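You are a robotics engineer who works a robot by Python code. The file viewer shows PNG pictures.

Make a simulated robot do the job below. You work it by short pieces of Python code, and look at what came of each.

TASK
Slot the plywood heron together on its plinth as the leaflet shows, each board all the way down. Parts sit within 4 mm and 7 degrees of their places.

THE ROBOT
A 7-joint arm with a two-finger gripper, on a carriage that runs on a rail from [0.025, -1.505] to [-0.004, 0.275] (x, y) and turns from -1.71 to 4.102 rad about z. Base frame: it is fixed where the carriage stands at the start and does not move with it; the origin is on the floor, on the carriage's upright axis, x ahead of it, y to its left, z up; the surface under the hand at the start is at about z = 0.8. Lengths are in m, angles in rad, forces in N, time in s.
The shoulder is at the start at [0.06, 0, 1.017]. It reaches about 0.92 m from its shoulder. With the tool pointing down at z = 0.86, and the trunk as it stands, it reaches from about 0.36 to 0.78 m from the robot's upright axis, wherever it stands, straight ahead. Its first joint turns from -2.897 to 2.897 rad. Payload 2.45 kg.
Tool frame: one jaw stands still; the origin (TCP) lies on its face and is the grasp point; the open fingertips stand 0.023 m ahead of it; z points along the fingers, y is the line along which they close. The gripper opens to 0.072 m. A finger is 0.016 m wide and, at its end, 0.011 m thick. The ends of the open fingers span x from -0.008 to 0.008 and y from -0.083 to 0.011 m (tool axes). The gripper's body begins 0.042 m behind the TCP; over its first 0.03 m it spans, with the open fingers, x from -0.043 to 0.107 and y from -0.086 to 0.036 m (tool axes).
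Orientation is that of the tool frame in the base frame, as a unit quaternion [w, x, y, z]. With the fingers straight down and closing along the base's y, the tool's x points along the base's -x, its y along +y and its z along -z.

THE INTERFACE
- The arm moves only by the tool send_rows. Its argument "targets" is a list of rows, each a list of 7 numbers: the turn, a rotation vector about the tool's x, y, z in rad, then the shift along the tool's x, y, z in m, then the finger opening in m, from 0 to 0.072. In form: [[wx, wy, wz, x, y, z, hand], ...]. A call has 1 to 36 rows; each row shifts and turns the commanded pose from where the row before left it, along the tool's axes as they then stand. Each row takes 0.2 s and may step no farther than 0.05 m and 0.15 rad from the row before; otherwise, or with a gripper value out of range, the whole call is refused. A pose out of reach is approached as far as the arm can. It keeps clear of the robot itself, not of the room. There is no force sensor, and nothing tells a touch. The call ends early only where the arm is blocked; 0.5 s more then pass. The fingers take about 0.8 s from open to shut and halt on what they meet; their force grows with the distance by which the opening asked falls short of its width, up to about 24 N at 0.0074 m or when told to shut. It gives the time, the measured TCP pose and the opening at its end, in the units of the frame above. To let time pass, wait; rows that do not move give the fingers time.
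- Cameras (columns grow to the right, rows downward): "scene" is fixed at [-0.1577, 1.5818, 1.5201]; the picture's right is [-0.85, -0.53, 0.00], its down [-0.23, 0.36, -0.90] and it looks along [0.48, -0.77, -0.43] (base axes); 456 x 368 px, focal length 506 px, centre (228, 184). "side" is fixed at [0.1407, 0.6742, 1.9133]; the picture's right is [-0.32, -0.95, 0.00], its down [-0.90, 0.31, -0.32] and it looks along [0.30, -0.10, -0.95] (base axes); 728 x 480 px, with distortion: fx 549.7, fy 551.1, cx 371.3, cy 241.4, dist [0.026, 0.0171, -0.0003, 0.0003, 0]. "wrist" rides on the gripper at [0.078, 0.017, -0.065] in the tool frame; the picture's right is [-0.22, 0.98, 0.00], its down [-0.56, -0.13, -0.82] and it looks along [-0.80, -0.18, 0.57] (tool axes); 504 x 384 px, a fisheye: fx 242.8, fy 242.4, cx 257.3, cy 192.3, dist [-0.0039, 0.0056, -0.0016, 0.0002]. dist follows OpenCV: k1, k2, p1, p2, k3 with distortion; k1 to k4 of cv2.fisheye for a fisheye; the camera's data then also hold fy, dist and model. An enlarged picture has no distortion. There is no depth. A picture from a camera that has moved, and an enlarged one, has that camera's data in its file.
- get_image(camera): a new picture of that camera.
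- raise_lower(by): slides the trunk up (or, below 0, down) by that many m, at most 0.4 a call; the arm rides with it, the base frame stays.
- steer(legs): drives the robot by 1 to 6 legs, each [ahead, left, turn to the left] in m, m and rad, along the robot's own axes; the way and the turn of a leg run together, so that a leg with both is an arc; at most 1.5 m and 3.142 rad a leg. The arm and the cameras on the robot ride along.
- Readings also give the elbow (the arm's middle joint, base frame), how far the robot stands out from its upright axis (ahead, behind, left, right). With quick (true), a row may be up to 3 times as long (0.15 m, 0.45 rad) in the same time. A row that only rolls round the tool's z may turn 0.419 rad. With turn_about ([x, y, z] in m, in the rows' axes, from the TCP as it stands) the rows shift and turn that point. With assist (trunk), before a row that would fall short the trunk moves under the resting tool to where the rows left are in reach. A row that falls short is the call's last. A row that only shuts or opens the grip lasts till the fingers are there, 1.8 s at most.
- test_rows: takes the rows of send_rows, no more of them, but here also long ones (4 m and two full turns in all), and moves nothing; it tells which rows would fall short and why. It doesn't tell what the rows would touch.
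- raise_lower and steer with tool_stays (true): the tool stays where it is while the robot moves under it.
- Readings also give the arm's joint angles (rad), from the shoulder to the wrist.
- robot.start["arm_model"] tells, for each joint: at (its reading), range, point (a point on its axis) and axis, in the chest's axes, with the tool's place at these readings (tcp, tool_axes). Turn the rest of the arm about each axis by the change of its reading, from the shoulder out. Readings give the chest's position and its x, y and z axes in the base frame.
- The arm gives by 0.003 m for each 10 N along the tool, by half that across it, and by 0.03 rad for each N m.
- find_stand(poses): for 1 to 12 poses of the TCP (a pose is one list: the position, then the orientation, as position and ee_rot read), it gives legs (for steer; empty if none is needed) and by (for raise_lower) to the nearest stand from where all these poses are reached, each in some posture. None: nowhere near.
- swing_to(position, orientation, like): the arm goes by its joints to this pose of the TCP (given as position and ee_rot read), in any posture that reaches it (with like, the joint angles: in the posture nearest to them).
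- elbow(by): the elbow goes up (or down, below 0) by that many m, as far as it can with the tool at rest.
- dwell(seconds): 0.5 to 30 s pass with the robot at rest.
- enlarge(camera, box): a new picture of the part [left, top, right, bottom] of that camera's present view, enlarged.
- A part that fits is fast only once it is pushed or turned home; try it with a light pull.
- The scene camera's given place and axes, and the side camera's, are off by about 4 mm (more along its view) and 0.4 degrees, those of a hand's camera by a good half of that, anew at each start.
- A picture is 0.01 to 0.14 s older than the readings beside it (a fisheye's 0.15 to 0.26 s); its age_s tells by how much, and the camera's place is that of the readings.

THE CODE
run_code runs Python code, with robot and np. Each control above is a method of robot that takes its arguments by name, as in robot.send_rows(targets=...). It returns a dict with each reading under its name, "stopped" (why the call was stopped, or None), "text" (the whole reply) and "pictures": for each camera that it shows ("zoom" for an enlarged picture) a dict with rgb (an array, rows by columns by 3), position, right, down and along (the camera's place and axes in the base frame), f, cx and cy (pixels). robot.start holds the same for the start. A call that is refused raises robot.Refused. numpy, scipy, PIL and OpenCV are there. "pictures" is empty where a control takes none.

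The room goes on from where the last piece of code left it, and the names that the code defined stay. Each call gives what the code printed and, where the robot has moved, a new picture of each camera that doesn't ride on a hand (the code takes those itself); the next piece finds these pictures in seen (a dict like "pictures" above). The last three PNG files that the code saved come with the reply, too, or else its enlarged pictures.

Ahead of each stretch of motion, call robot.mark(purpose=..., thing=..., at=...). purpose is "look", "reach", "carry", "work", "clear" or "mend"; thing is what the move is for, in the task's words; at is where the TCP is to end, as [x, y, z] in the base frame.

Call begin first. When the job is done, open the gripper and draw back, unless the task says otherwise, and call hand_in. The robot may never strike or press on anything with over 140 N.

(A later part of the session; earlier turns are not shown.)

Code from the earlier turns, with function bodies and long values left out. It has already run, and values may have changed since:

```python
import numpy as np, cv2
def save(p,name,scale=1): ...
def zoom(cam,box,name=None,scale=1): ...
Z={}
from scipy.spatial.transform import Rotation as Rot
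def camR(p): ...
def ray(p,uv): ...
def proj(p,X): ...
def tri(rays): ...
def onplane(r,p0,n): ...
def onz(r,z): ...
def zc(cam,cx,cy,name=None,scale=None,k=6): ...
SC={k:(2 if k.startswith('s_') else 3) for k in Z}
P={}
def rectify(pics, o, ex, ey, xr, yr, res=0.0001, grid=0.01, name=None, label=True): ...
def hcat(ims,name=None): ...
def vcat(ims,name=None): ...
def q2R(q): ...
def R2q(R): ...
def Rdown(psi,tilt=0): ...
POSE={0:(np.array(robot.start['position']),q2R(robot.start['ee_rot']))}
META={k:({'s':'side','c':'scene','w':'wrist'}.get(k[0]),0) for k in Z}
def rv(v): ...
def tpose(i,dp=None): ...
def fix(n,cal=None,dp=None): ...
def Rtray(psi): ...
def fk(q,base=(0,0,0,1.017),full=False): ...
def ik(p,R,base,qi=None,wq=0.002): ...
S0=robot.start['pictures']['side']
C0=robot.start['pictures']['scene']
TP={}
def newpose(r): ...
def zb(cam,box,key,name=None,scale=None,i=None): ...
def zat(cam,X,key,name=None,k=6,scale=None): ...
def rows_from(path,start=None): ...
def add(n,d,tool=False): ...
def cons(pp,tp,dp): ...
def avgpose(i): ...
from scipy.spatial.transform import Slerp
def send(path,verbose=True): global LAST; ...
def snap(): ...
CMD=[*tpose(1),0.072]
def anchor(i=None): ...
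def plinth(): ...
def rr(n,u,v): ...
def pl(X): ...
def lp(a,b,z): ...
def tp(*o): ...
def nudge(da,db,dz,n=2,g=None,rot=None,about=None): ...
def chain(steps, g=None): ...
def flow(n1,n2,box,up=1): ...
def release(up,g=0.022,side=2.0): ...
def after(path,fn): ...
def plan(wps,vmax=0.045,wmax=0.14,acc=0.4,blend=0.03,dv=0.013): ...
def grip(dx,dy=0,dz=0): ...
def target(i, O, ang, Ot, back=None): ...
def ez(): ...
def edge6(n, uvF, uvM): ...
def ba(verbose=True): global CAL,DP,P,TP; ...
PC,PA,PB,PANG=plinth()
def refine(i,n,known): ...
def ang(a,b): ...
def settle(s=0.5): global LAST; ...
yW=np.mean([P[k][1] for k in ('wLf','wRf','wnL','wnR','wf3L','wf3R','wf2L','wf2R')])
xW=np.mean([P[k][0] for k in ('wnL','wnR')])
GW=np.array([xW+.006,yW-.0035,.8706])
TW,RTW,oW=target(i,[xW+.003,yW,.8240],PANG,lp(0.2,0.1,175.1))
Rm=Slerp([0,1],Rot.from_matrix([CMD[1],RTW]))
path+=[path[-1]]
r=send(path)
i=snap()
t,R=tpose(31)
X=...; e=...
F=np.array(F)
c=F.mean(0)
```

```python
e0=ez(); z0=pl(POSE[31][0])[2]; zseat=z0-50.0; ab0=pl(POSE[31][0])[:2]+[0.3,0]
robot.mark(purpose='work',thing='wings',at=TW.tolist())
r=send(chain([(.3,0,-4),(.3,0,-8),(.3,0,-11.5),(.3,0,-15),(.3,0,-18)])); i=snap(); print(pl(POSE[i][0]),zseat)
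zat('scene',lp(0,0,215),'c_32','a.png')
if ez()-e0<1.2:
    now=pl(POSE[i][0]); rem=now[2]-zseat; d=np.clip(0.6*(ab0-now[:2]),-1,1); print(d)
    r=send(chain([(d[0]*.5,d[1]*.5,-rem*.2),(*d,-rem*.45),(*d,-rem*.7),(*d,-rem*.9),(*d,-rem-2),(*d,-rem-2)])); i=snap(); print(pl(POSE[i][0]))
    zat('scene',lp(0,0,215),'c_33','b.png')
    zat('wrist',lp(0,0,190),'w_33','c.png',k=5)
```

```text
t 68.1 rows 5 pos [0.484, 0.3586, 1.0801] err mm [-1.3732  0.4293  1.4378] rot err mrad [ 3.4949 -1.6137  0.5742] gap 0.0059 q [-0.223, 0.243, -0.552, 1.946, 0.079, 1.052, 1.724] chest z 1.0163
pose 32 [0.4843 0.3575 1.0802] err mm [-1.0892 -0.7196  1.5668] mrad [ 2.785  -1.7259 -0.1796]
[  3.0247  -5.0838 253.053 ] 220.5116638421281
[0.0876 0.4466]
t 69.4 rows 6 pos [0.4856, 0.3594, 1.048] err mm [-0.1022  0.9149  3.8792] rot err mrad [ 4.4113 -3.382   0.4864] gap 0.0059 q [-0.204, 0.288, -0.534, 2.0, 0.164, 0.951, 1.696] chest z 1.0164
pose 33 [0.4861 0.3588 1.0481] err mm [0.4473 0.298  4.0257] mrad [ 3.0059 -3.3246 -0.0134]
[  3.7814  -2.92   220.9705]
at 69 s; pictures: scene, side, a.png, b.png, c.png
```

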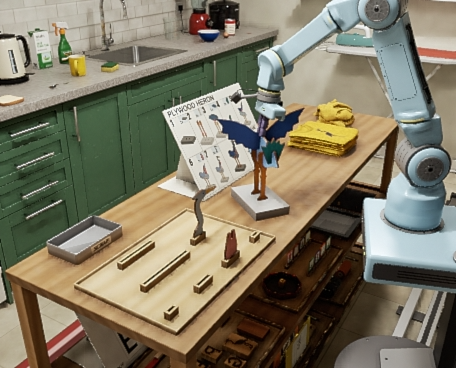

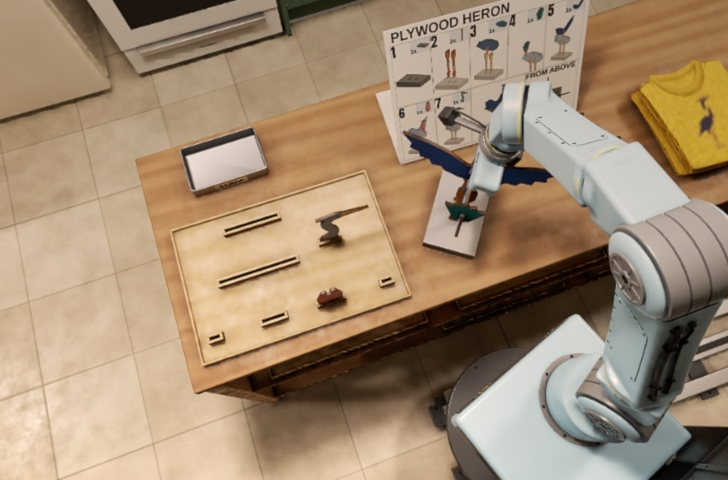

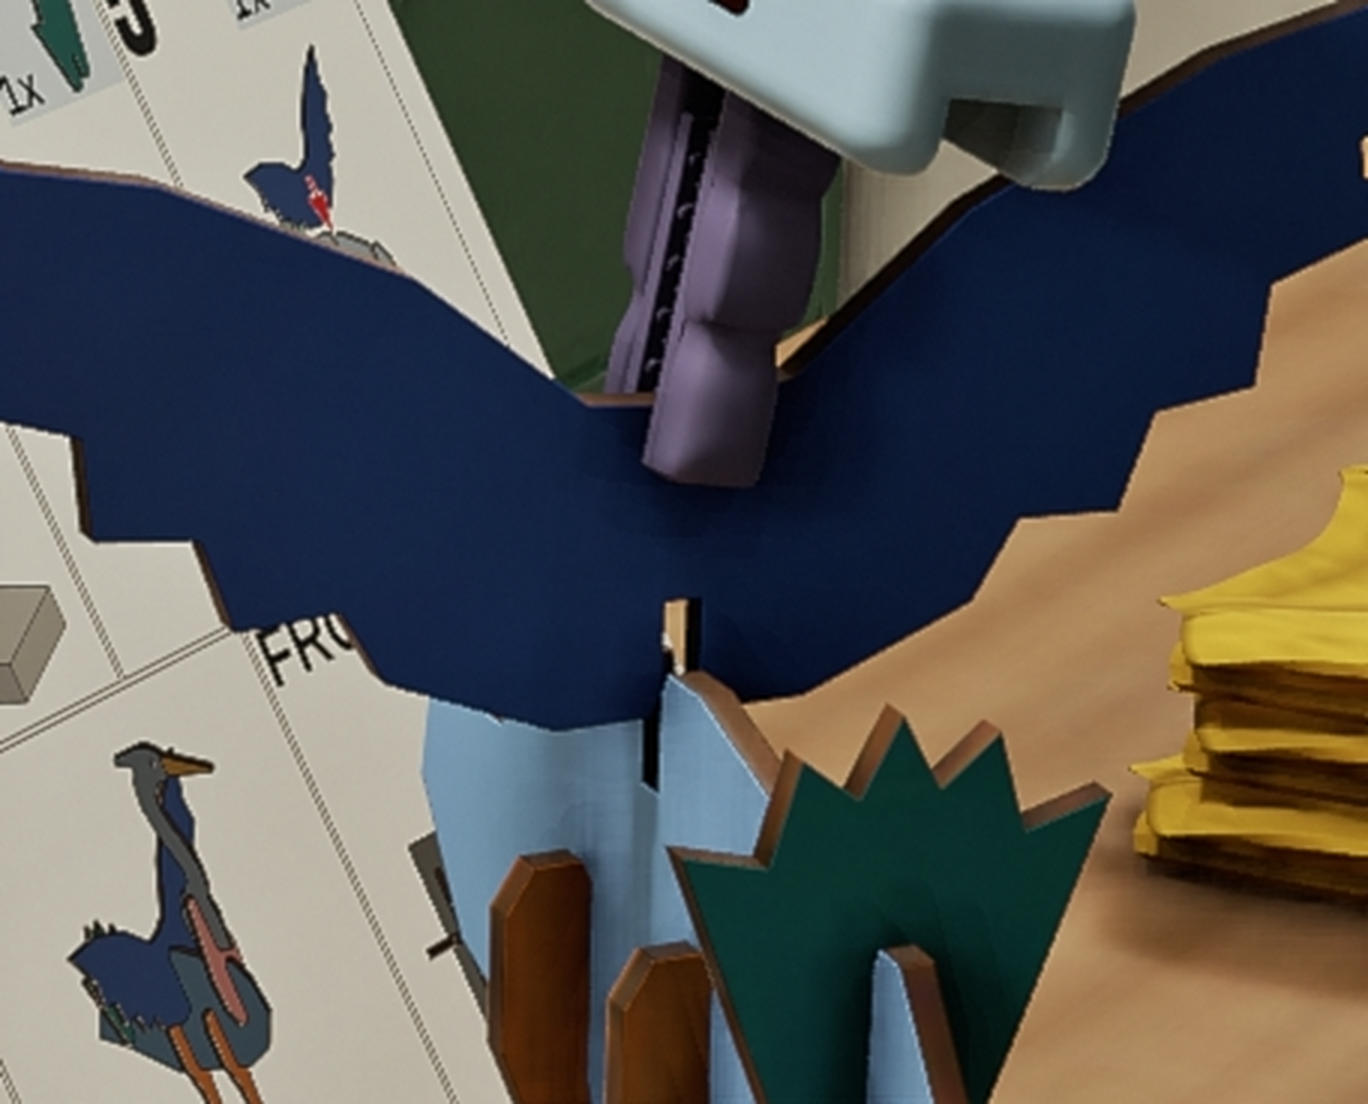

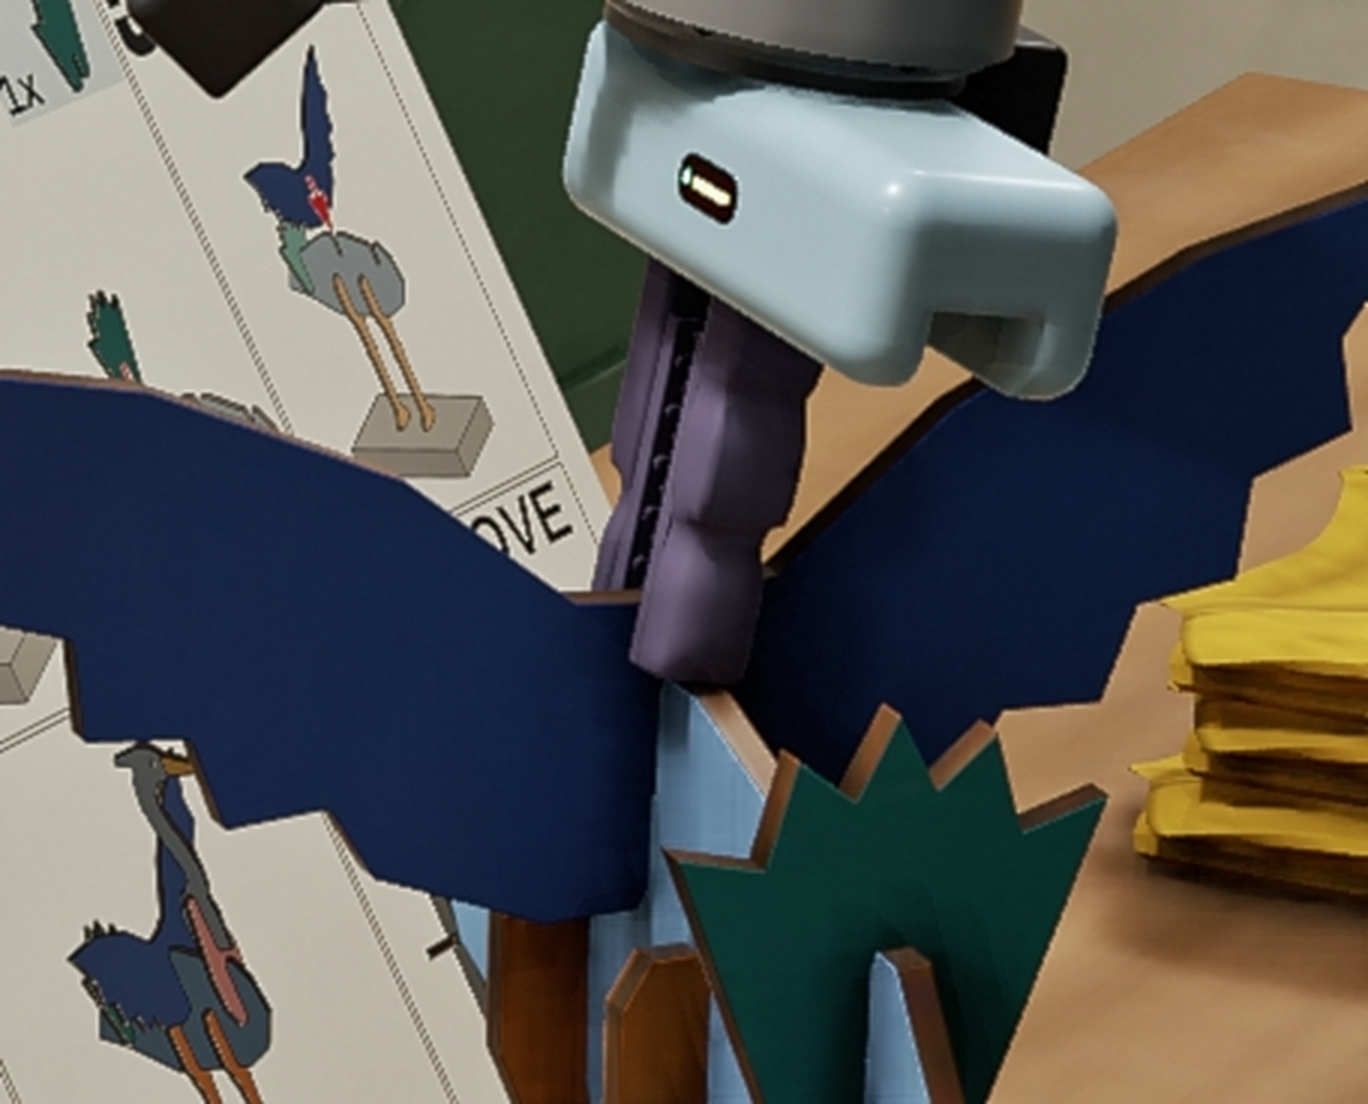

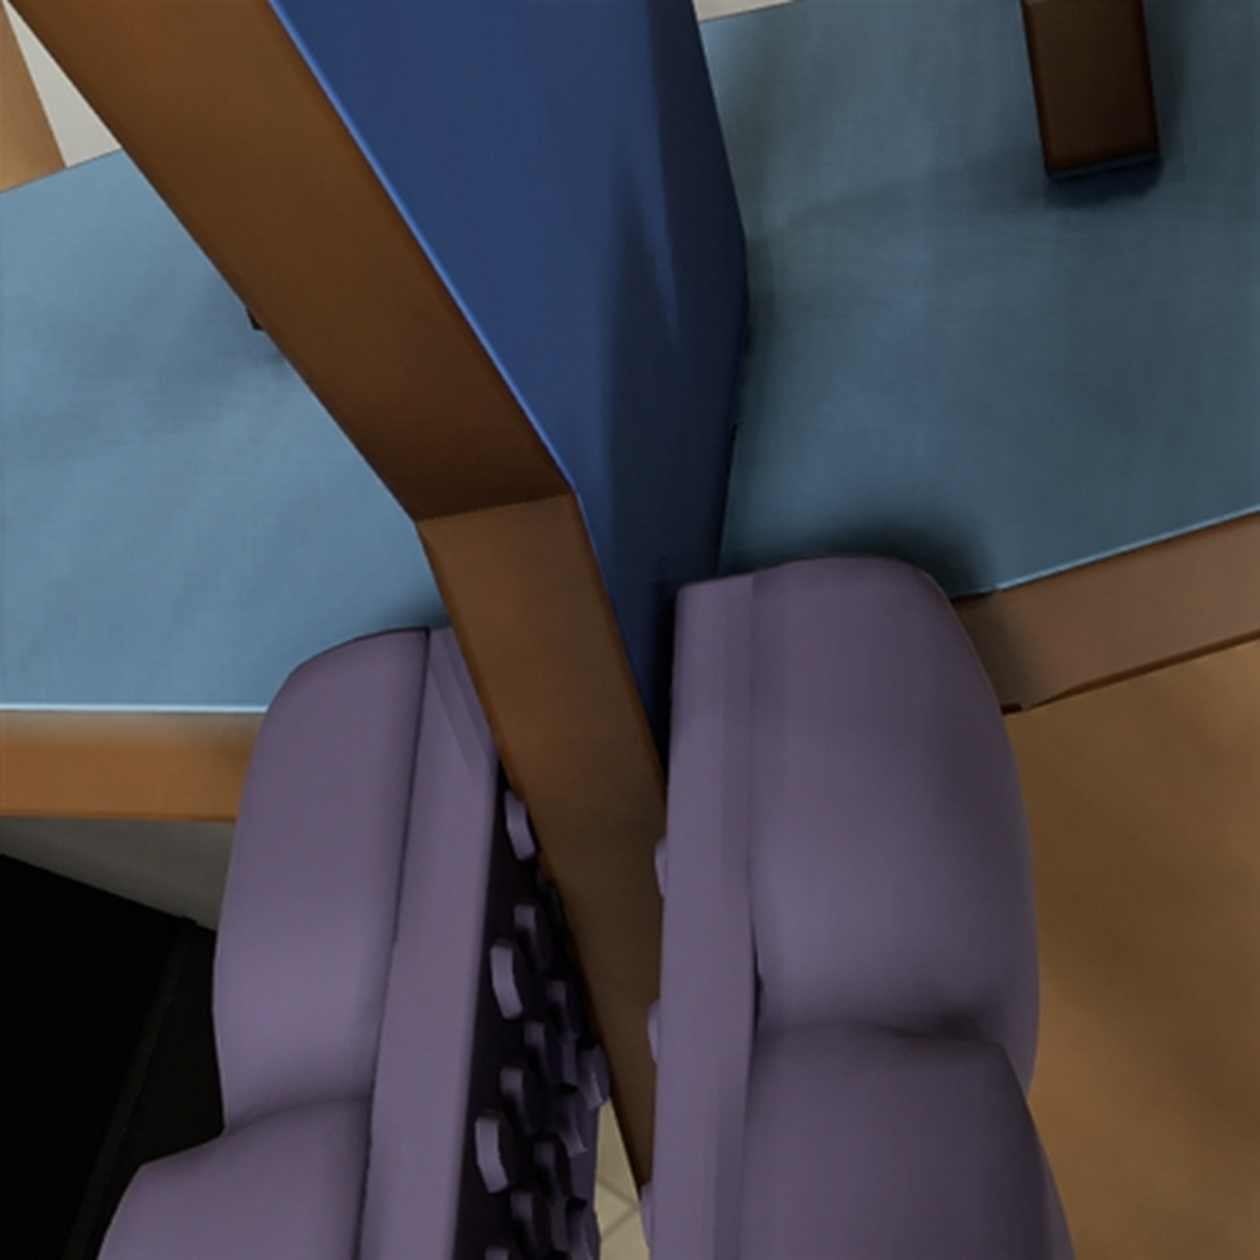

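```python
for uv in [(85,741),(1237,580),(228,829),(1102,700)]: print(uv,pl(onplane(rr('c_33',*uv),lp(-2.6,0,0),PA)))
for k in ['rL','rR','rsL','rsR']: print(k,P[k])
yR=np.mean([P[k][1] for k in ('rL','rR','rsL','rsR')]); xR=np.mean([P[k][0] for k in ('rL','rR','rsL','rsR')])
GR=np.array([xR+.006,yR,.878]); RR_=Rdown(90)
CMD[0]=CMD[0]+np.array([-.001,0,.0012])
p1=release(2.5,side=3.5)
p1+=after(p1,lambda:plan([(p1[-1][0]+[0,0,.04],CMD[1],.022)],vmax=0.03))
p2=after(p1,lambda:plan([(p1[-1][0]+[-.035,.05,.004],CMD[1],.022),(GR+[.012,-.075,.13],RR_,.022),(GR+[.006,-.005,.075],RR_,.022),(GR+[.006,0,.04],RR_,.022,.025),(GR+[.004,0,0],RR_,.022,.016)],blend=0.03))
p2+=[p2[-1]]
print(np.array([p for p,R,g in p1+p2]))
t=robot.test_rows(targets=rows_from(p1+p2))['text']; print(t); assert 'every row' in t
robot.mark(purpose='clear',thing='wings',at=p1[-1][0].tolist()); send(p1); i=snap()
zat('scene',lp(0,0,215),'c_34',None)
robot.mark(purpose='reach',thing='breast',at=GR.tolist()); send(p2); i=snap()
zat('scene',GR,'c_35','a.png')
zb('wrist',[170,10,310,220],'w_35','b.png')
zat('side',lp(20,0,190),'s_35','c.png')
```

```text
(85, 741) [ -2.6    103.2875 198.7386]
(1237, 580) [  -2.6    -101.4341  197.5341]
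(228, 829) [ -2.6     78.7722 180.5071]
(1102, 700) [ -2.6    -77.3841 180.0838]
rL [0.3888 0.6932 0.8924]
rR [0.3888 0.6657 0.8925]
rsL [0.3887 0.6822 0.8722]
rsR [0.3887 0.6763 0.8729]
[[0.4847 0.3585 1.0478]
 [0.4847 0.3585 1.0478]
 [0.4876 0.3565 1.0508]
 [0.4876 0.3565 1.0642]
 [0.4876 0.3565 1.0828]
 [0.4876 0.3565 1.0908]
 [0.4788 0.3691 1.0918]
 [0.46   0.3977 1.0927]
 [0.4454 0.4376 1.0812]
 [0.4362 0.4773 1.0637]
 [0.427  0.517  1.0463]
 [0.4177 0.5568 1.0289]
 [0.4091 0.5962 1.0105]
 [0.4043 0.6326 0.9858]
 [0.4018 0.6621 0.9626]
 [0.4008 0.6758 0.9405]
 [0.4005 0.6787 0.9188]
 [0.4    0.6793 0.903 ]
 [0.3992 0.6793 0.8873]
 [0.3987 0.6793 0.878 ]
 [0.3987 0.6793 0.878 ]]
every row is in reach
t 71.4 rows 6 pos [0.4885, 0.356, 1.0912] err mm [ 0.9377 -0.4676  0.3792] rot err mrad [ 2.643  -4.2988  0.3173] gap 0.0218 q [-0.22, 0.237, -0.555, 1.916, 0.056, 1.091, 1.721] chest z 1.0163
pose 34 [0.4888 0.355  1.0911] err mm [ 1.2357 -1.4892  0.3024] mrad [ 2.7216 -3.8911 -0.4976]
t 74.6 rows 15 pos [0.3996, 0.6821, 0.8787] err mm [0.8614 2.7623 0.7   ] rot err mrad [2.8289 0.     0.    ] gap 0.0218 q [-0.66, 0.74, -0.223, 1.765, 0.045, 0.771, 2.012] chest z 1.0164
pose 35 [0.4002 0.6814 0.8787] err mm [1.4563 2.0322 0.6645] mrad [ 1.6116 -0.3117  0.4323]
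at 75 s; pictures: scene, side, a.png, b.png, c.png
```

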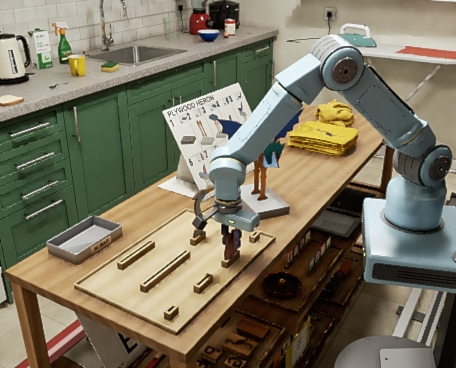

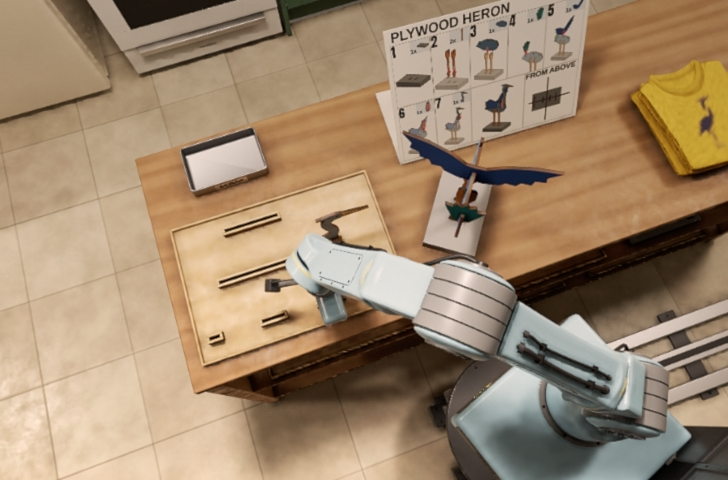

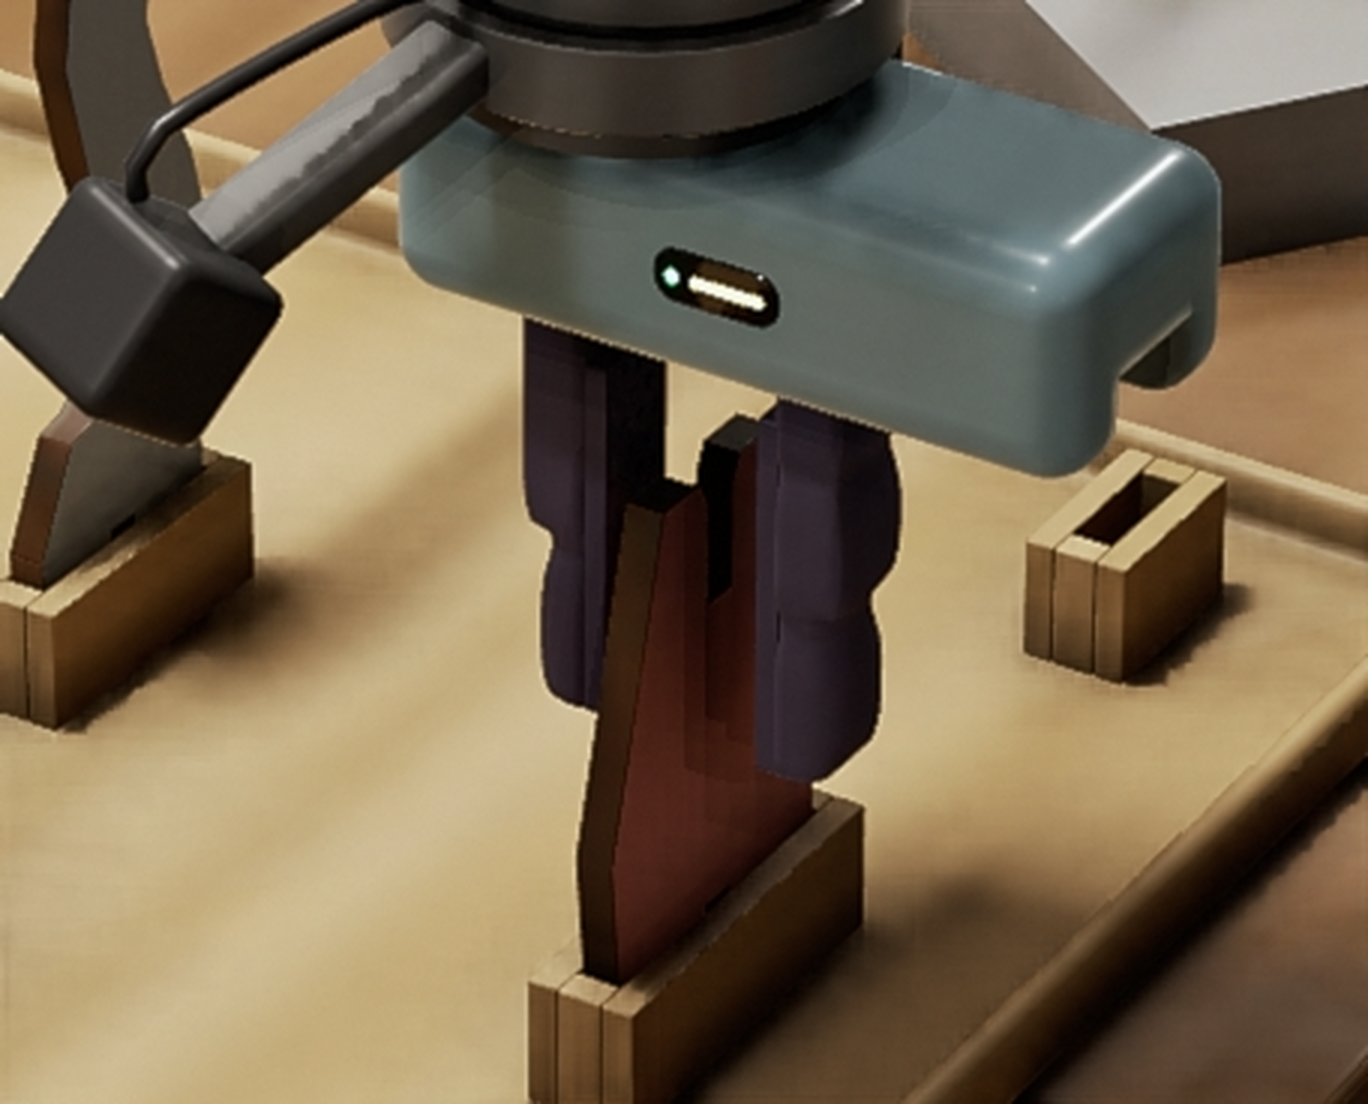

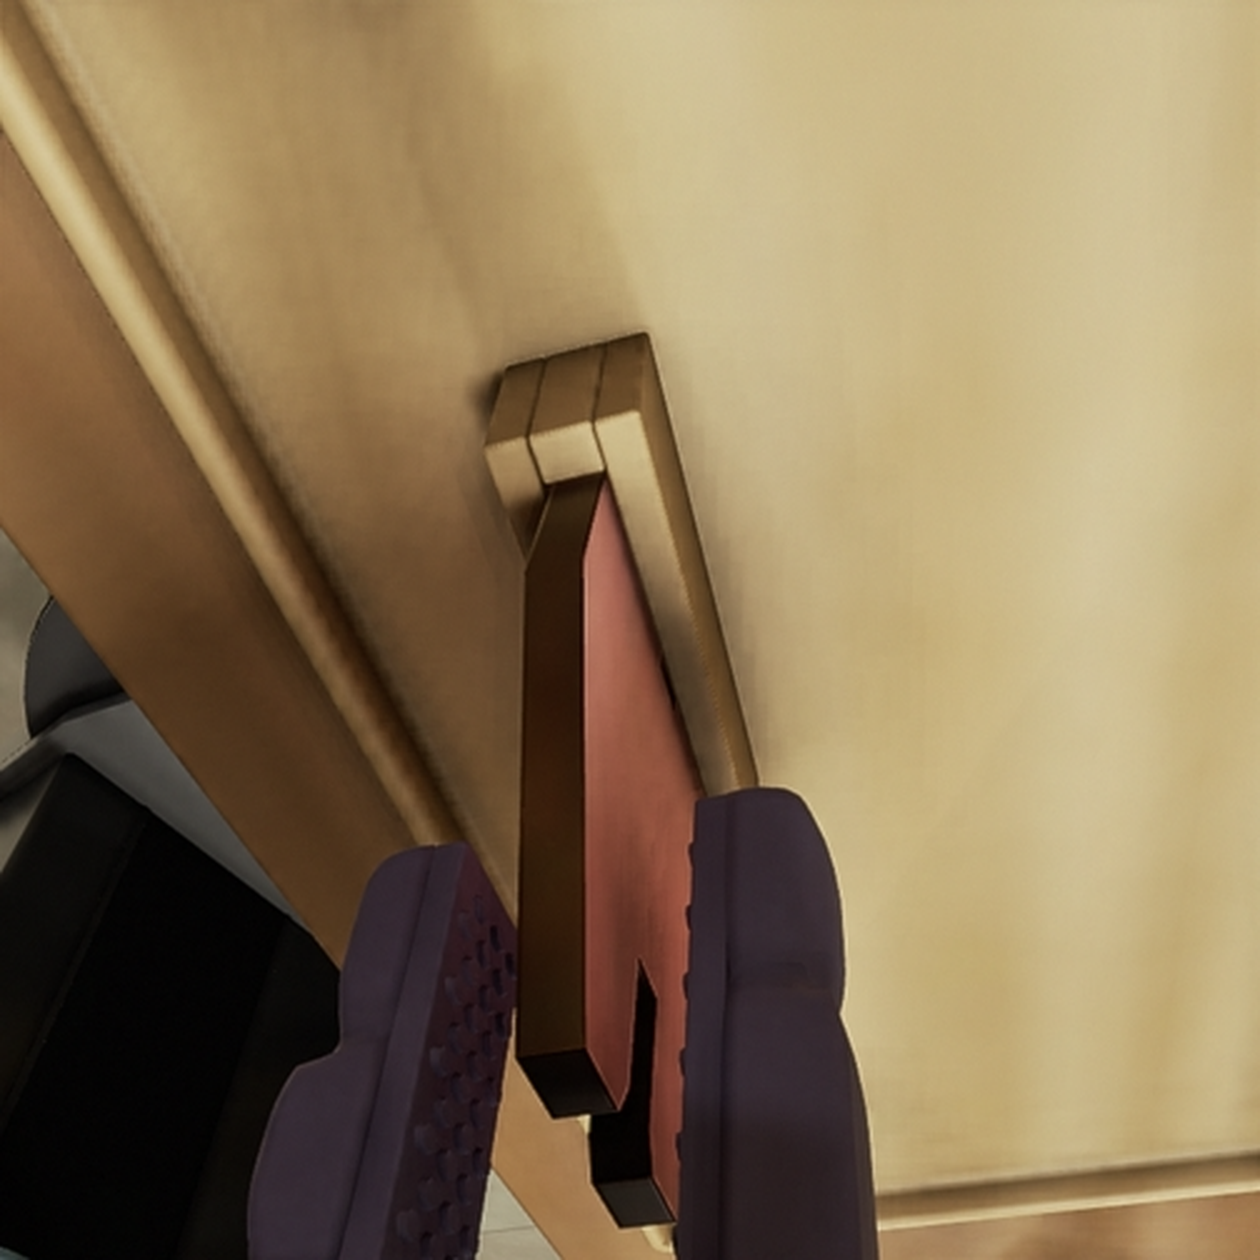

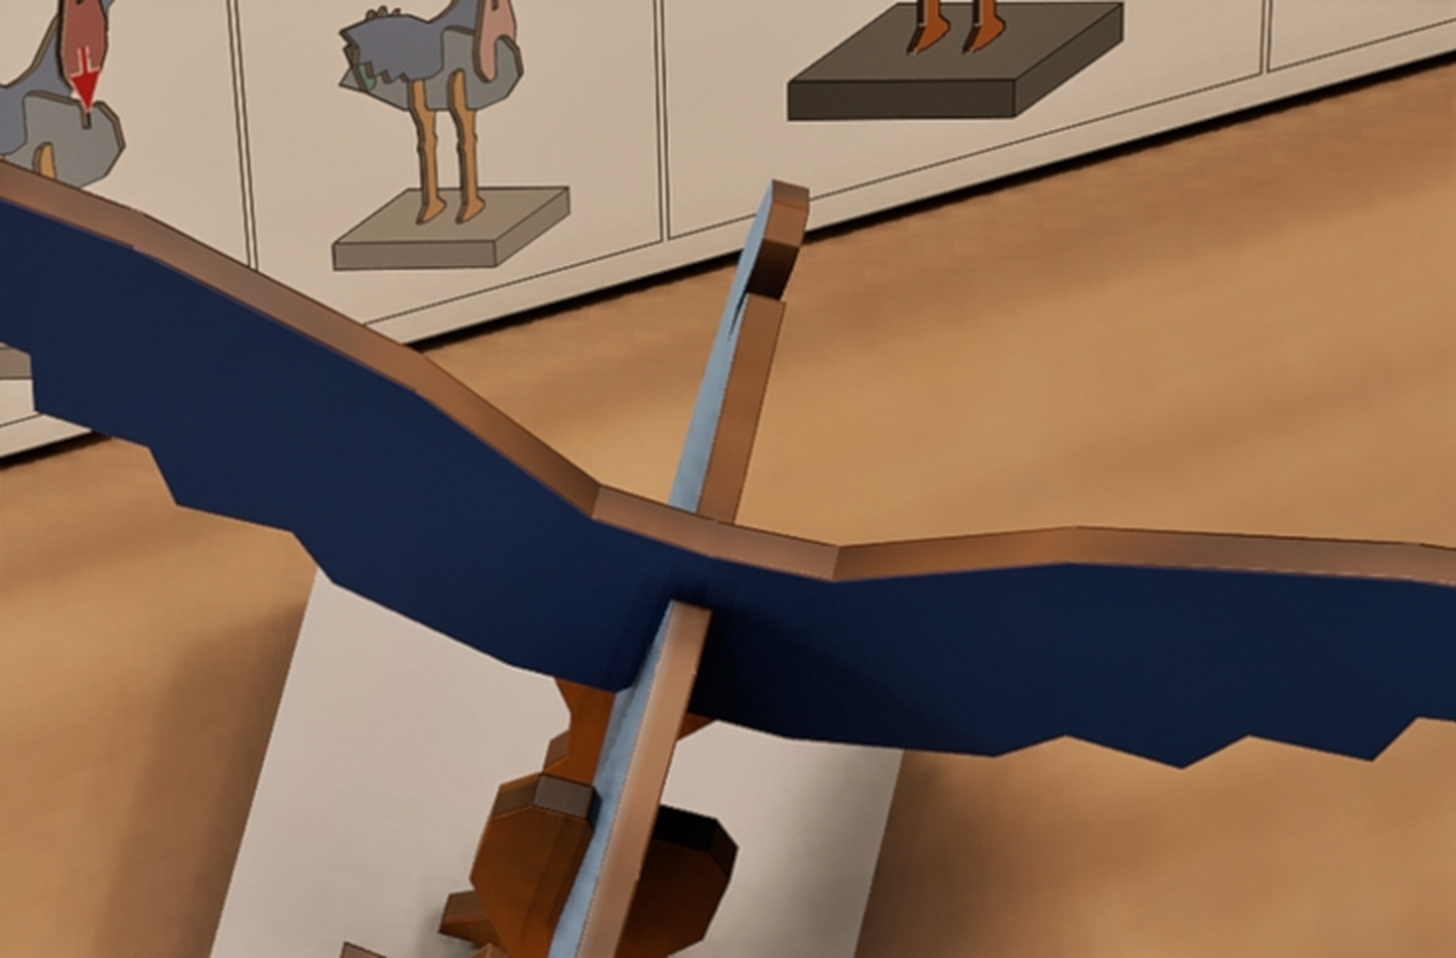

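```python
t,R=tpose(35); print(onz(rr('w_35',517,1057),P['rL'][2]),onz(rr('w_35',584,1048),P['rL'][2]),P['rL'],edge6('w_35',(584,1048),(517,1057)))
robot.mark(purpose='reach',thing='breast',at=GR.tolist())
r=send(grip(-5.3,-1.6,0)); i=snap()
assert 0.004<r['finger_gap']<0.008
TR,RTR,oR=target(i,[xR+.003,yR,.8245],PANG,lp(58.3,0.4,167.2)); print(TR,oR,pl(TR))
Rm=Slerp([0,1],Rot.from_matrix([CMD[1],RTR]))
path=plan([(CMD[0]+[0,0,.05],CMD[1],0.,.022),(CMD[0]+[.015,-.04,.2],Rm(0.1).as_matrix(),0.),(lp(-70,75,340),Rm(0.7).as_matrix(),0.),(TR+[0,0.004,.122],RTR,0.),(TR+[0,0,.08],RTR,0.,.03),(TR+[0,0,.048],RTR,0.,.014)],blend=0.03)
path+=[path[-1]]
print(np.array([np.r_[p,pl(p)] for p,R,g in path]))
t=robot.test_rows(targets=rows_from(path))['text']; print(t); assert 'every row' in t
```

```text
[0.3905 0.6977 0.8924] [0.3957 0.6977 0.8924] [0.3888 0.6932 0.8924] [ 6.8944 -8.4451 -5.578 ]
t 75.4 rows 2 pos [0.3936, 0.6804, 0.8786] err mm [0.1614 2.6623 0.6   ] rot err mrad [ 2.8289 -2.8289  0.    ] gap 0.0059 q [-0.667, 0.731, -0.223, 1.785, 0.051, 0.756, 2.019] chest z 1.0164
pose 36 [0.3948 0.6801 0.8782] err mm [1.3959 2.3524 0.1801] mrad [ 1.8314 -2.8655 -0.1474]
[0.5355 0.329  1.048 ] [-0.0009 -0.003   0.0537] [ 61.3      1.1528 220.871 ]
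[[   0.3934    0.6777    0.8927 -255.8282  204.2761   65.5311]
 [   0.3936    0.6774    0.914  -255.5534  204.0889   86.7956]
 [   0.3945    0.6748    0.9362 -253.267   202.5325  109.024 ]
 [   0.3978    0.6661    0.9717 -245.5508  197.2797  144.4784]
 [   0.402     0.6549    1.0135 -235.6993  190.5733  186.3238]
 [   0.4063    0.6435    1.0553 -225.6394  183.7201  228.0888]
 [   0.4156    0.6178    1.088  -203.1509  168.0944  260.8006]
 [   0.4289    0.5811    1.1072 -171.1797  145.7424  280.0535]
 [   0.4422    0.5443    1.1262 -139.1031  123.3153  299.0581]
 [   0.4554    0.5075    1.1452 -107.0265  100.8881  318.0627]
 [   0.4695    0.4701    1.1624  -74.0507   78.4523  335.2739]
 [   0.4874    0.4311    1.1679  -36.8633   56.8694  340.7375]
 [   0.5065    0.392     1.1688    1.2989   35.9892  341.5869]
 [   0.5248    0.3547    1.1696   37.7468   16.0469  342.3981]
 [   0.5352    0.3321    1.1555   59.2682    3.5773  328.3307]
 [   0.5355    0.3296    1.1325   60.9414    1.6612  305.3352]
 [   0.5355    0.329     1.1185   61.2648    1.2027  291.2893]
 [   0.5355    0.329     1.1049   61.3       1.1528  277.7534]
 [   0.5355    0.329     1.096    61.3       1.1528  268.871 ]
 [   0.5355    0.329     1.096    61.3       1.1528  268.871 ]]
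every row is in reach
at 75 s; pictures: scene, side
```

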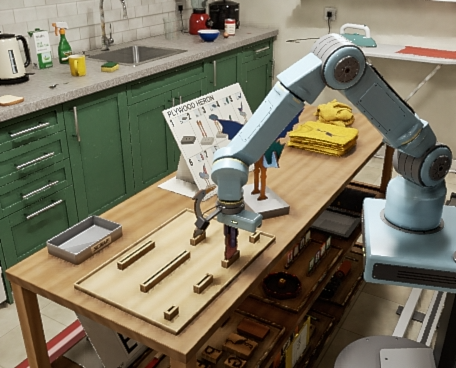

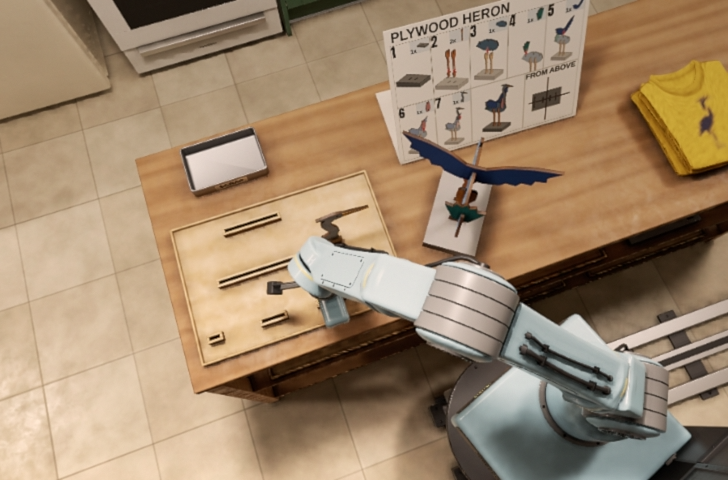

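```python
robot.mark(purpose='carry',thing='breast',at=TR.tolist())
r=send(path[:-1]); i=settle()
zat('scene',lp(58,0,225),'c_37','a.png')
zat('wrist',lp(58,0,195),'w_37','b.png',k=5)
zat('side',lp(45,0,220),'s_37','c.png',k=6)
```

```text
t 79.7 rows 19 pos [0.5348, 0.3291, 1.0954] err mm [-0.6989  0.1434 -0.647 ] rot err mrad [ 3.8302  3.8171 -0.5409] gap 0.0059 q [-0.173, 0.405, -0.59, 1.667, -0.134, 1.354, 1.662] chest z 1.0164
pose 37 [0.5353 0.3294 1.0956] err mm [-0.182   0.4884 -0.4926] mrad [ 2.7278  3.136  -0.2099]
at 80 s; pictures: scene, side, a.png, b.png, c.png
```

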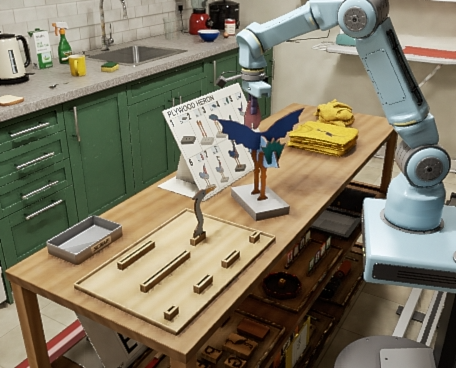

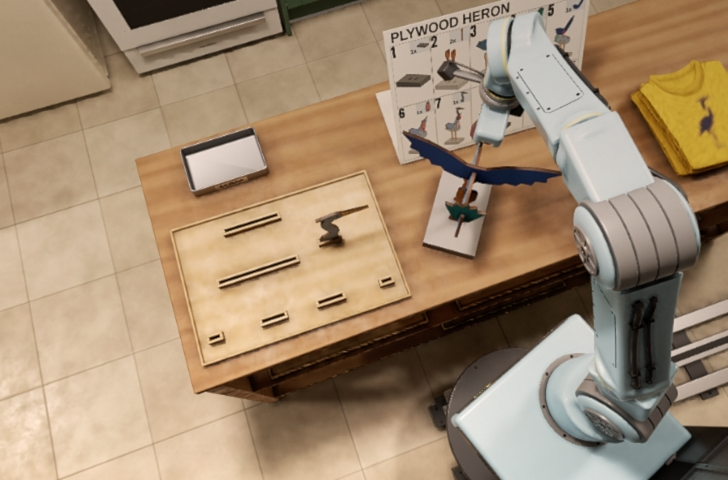

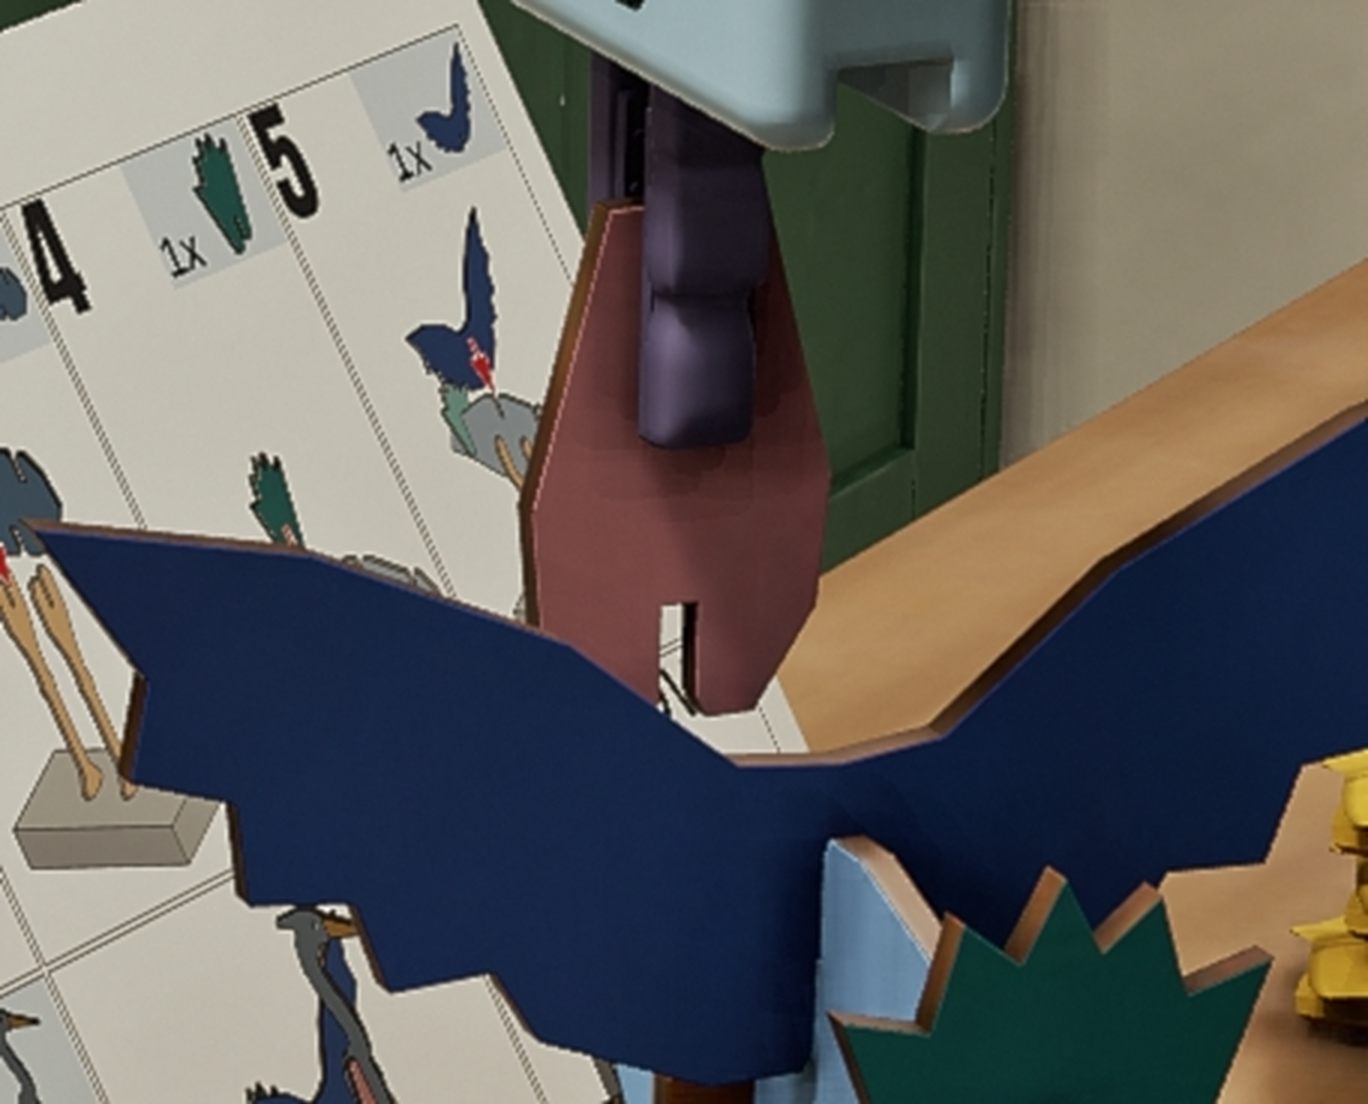

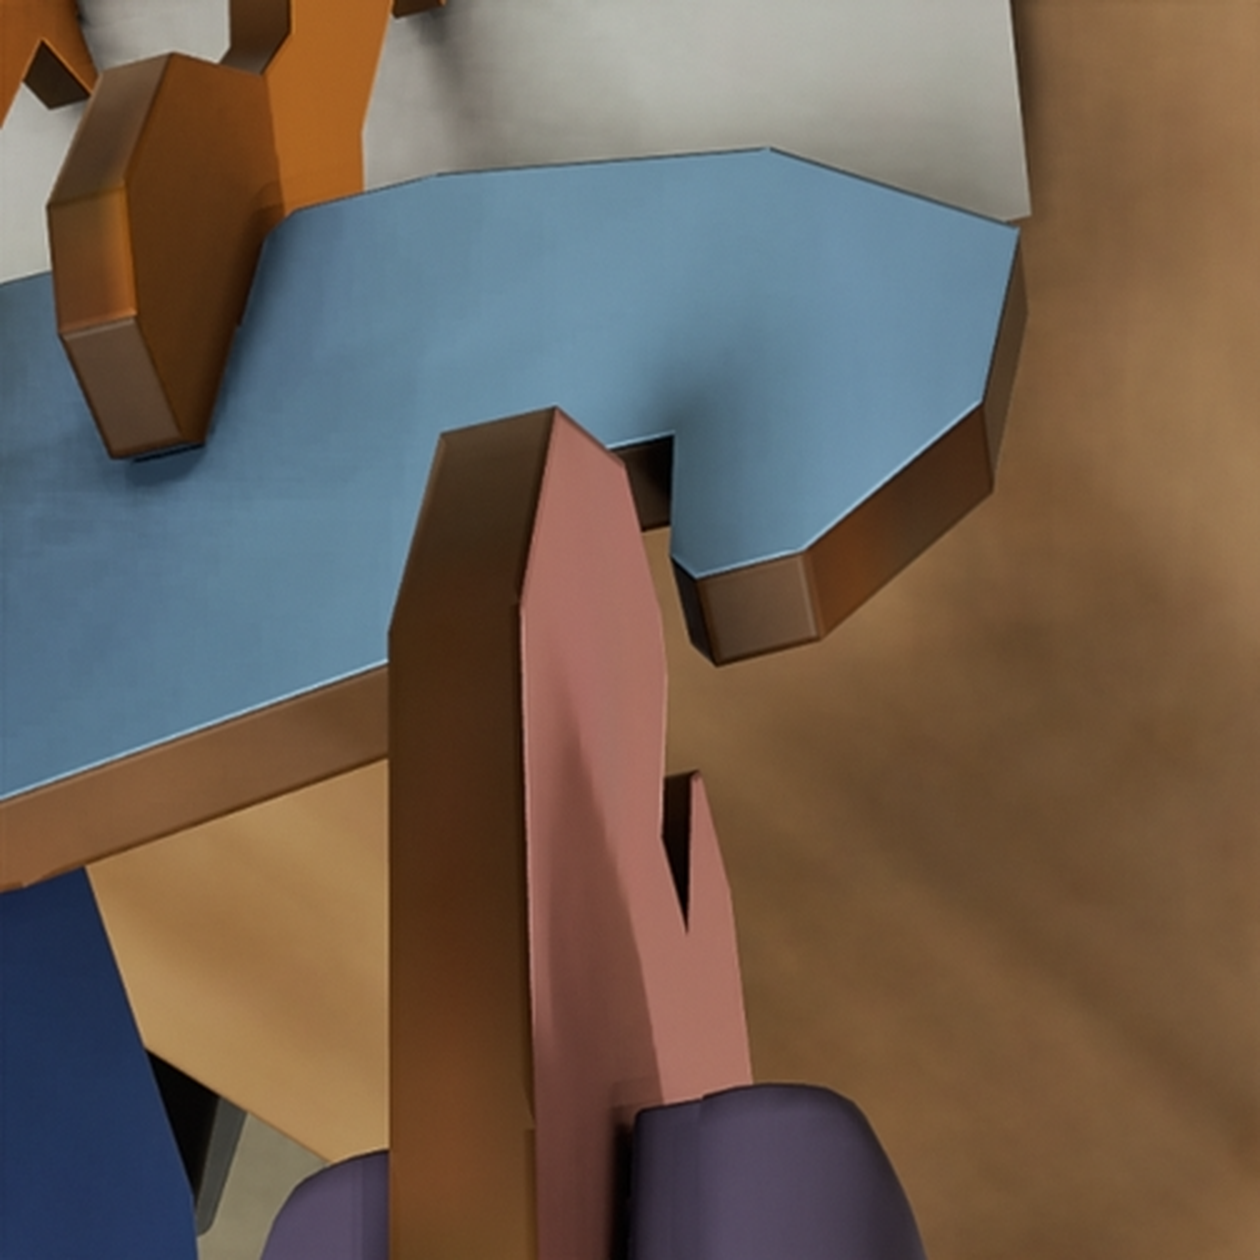

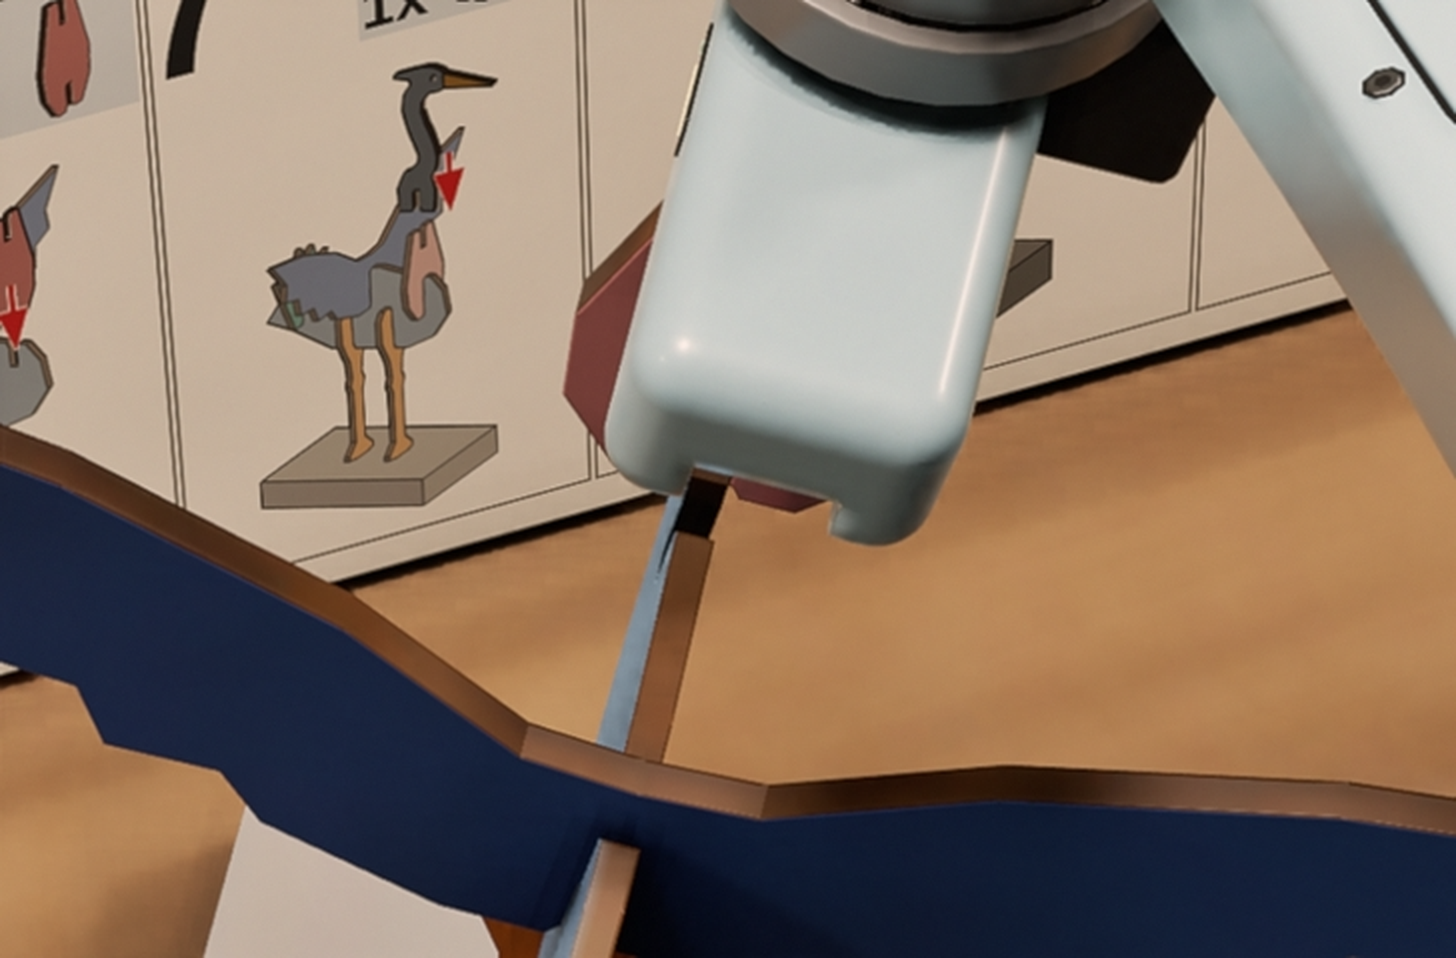

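```python
t,R=tpose(37); print('tcp',pl(t),'y axis b,z',R[:,1]@PB,R[2,1])
F=[]
for a,b in [((533,512),(578,316)),((755,708),(795,512)),((706,716),(737,498))]:
    X,e=tp(('c_37',*a),('s_37',*b)); print(pl(X),round(e,2)); F.append(X)
c=np.mean(F,0)
for uv in [(661,606),(697,601),(706,716),(533,512),(832,478),(755,708)]: print(uv,pl(onplane(rr('c_37',*uv),c,PA)))
print('body slot wrist',[pl(onplane(rr('w_37',*uv),lp(0,3.4,0),PB)) for uv in [(675,433),(672,556),(696,577)]])
print('ff by z',pl(onz(rr('w_37',696,577),PC[2]+.1862)),pl(onz(rr('w_37',717,666),PC[2]+.1862)))
print('F1,F2 wrist',pl(onz(rr('w_37',61,335),PC[2]+.1557)),pl(onz(rr('w_37',111,459),PC[2]+.1557)))
print('breast wrist',pl(onz(rr('w_37',698,770),PC[2]+.1955)),pl(onz(rr('w_37',623,461),PC[2]+.1955)),pl(onz(rr('w_37',687,934),PC[2]+.2145)),pl(onz(rr('w_37',661,835),PC[2]+.2145)))
print('side slot mouth',pl(onz(rr('s_37',676,533),PC[2]+.1872)),pl(onz(rr('s_37',713,542),PC[2]+.1872)))
```

```text
tcp [ 60.8697   1.447  268.3784] y axis b,z -0.00020900398069416534 -0.004134968259031212
[ 56.0309  27.9125 235.133 ] 0.27
[ 55.673  -12.7062 196.4485] 0.04
[ 55.6767  -3.7589 196.2413] 0.02
(661, 606) [ 55.7935   4.8915 216.355 ]
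(697, 601) [ 55.7935  -1.642  216.3752]
(706, 716) [ 55.7935  -3.8324 196.1894]
(533, 512) [ 55.7935  28.3082 235.3353]
(832, 478) [ 55.7935 -25.7068 234.4527]
(755, 708) [ 55.7935 -12.8124 196.3837]
body slot wrist [array([ 60.3264,   3.4   , 167.5061]), array([ 60.4656,   3.4   , 183.6969]), array([ 62.085,   3.4  , 186.917])]
ff by z [ 61.9894   3.0369 186.2   ] [ 62.0065  -2.9193 186.2   ]
F1,F2 wrist [ 18.1636  13.6402 155.7   ] [ 18.0272   5.0707 155.7   ]
breast wrist [ 60.5672  -4.2459 195.5   ] [ 60.6744  15.0715 195.5   ] [ 60.5123  -2.8683 214.5   ] [ 60.5498   3.6344 214.5   ]
side slot mouth [ 52.4668   3.2782 187.2   ] [ 52.5451  -2.4803 187.2   ]
at 80 s; pictures: none, as the robot has not moved
```

```python
e0=ez(); z0=pl(POSE[37][0])[2]; zseat=z0-49.1; ab0=pl(POSE[37][0])[:2]+[-0.6,-1.1]
robot.mark(purpose='work',thing='breast',at=TR.tolist())
r=send(chain([(-.5,-.8,-3.5),(-.6,-1,-7),(-.6,-1,-10.5),(-.6,-1,-14),(-.6,-1,-17)])); i=snap(); print(pl(POSE[i][0]),ab0,zseat)
zat('scene',lp(58,0,225),'c_38','a.png')
if ez()-e0<2:
    now=pl(POSE[i][0]); rem=now[2]-zseat; d=np.clip(0.6*(ab0-now[:2]),-1.2,1.2); print(d)
    r=send(chain([(d[0]*.5,d[1]*.5,-rem*.2),(*d,-rem*.45),(*d,-rem*.7),(*d,-rem*.9),(*d,-rem-2),(*d,-rem-2)])); i=snap(); print(pl(POSE[i][0]))
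    zat('scene',lp(58,0,225),'c_39','b.png')
    zat('wrist',lp(58,0,185),'w_39','c.png',k=4)
```

```text
t 81.4 rows 5 pos [0.5341, 0.3287, 1.079] err mm [-0.3322  0.2147 -0.047 ] rot err mrad [ 3.8302  3.8171 -0.5409] gap 0.0059 q [-0.173, 0.414, -0.588, 1.707, -0.103, 1.295, 1.672] chest z 1.0164
pose 38 [0.5341 0.3288 1.0794] err mm [-0.3153  0.323   0.3329] mrad [2.4001 4.3774 0.1764]
[ 60.2562   0.235  252.2039] [60.2697  0.347 ] 219.27843250682056
[0.0081 0.0672]
t 82.7 rows 6 pos [0.5344, 0.3297, 1.0459] err mm [-0.0776  1.1644  1.7785] rot err mrad [5.6725 0.2638 2.1541] gap 0.0059 q [-0.164, 0.452, -0.576, 1.763, -0.035, 1.187, 1.679] chest z 1.0165
pose 39 [0.5347 0.3297 1.0456] err mm [0.2552 1.1756 1.4653] mrad [ 3.7638 -0.4159  0.8734]
[ 60.239    1.3278 218.4108]
at 83 s; pictures: scene, side, a.png, b.png, c.png
```

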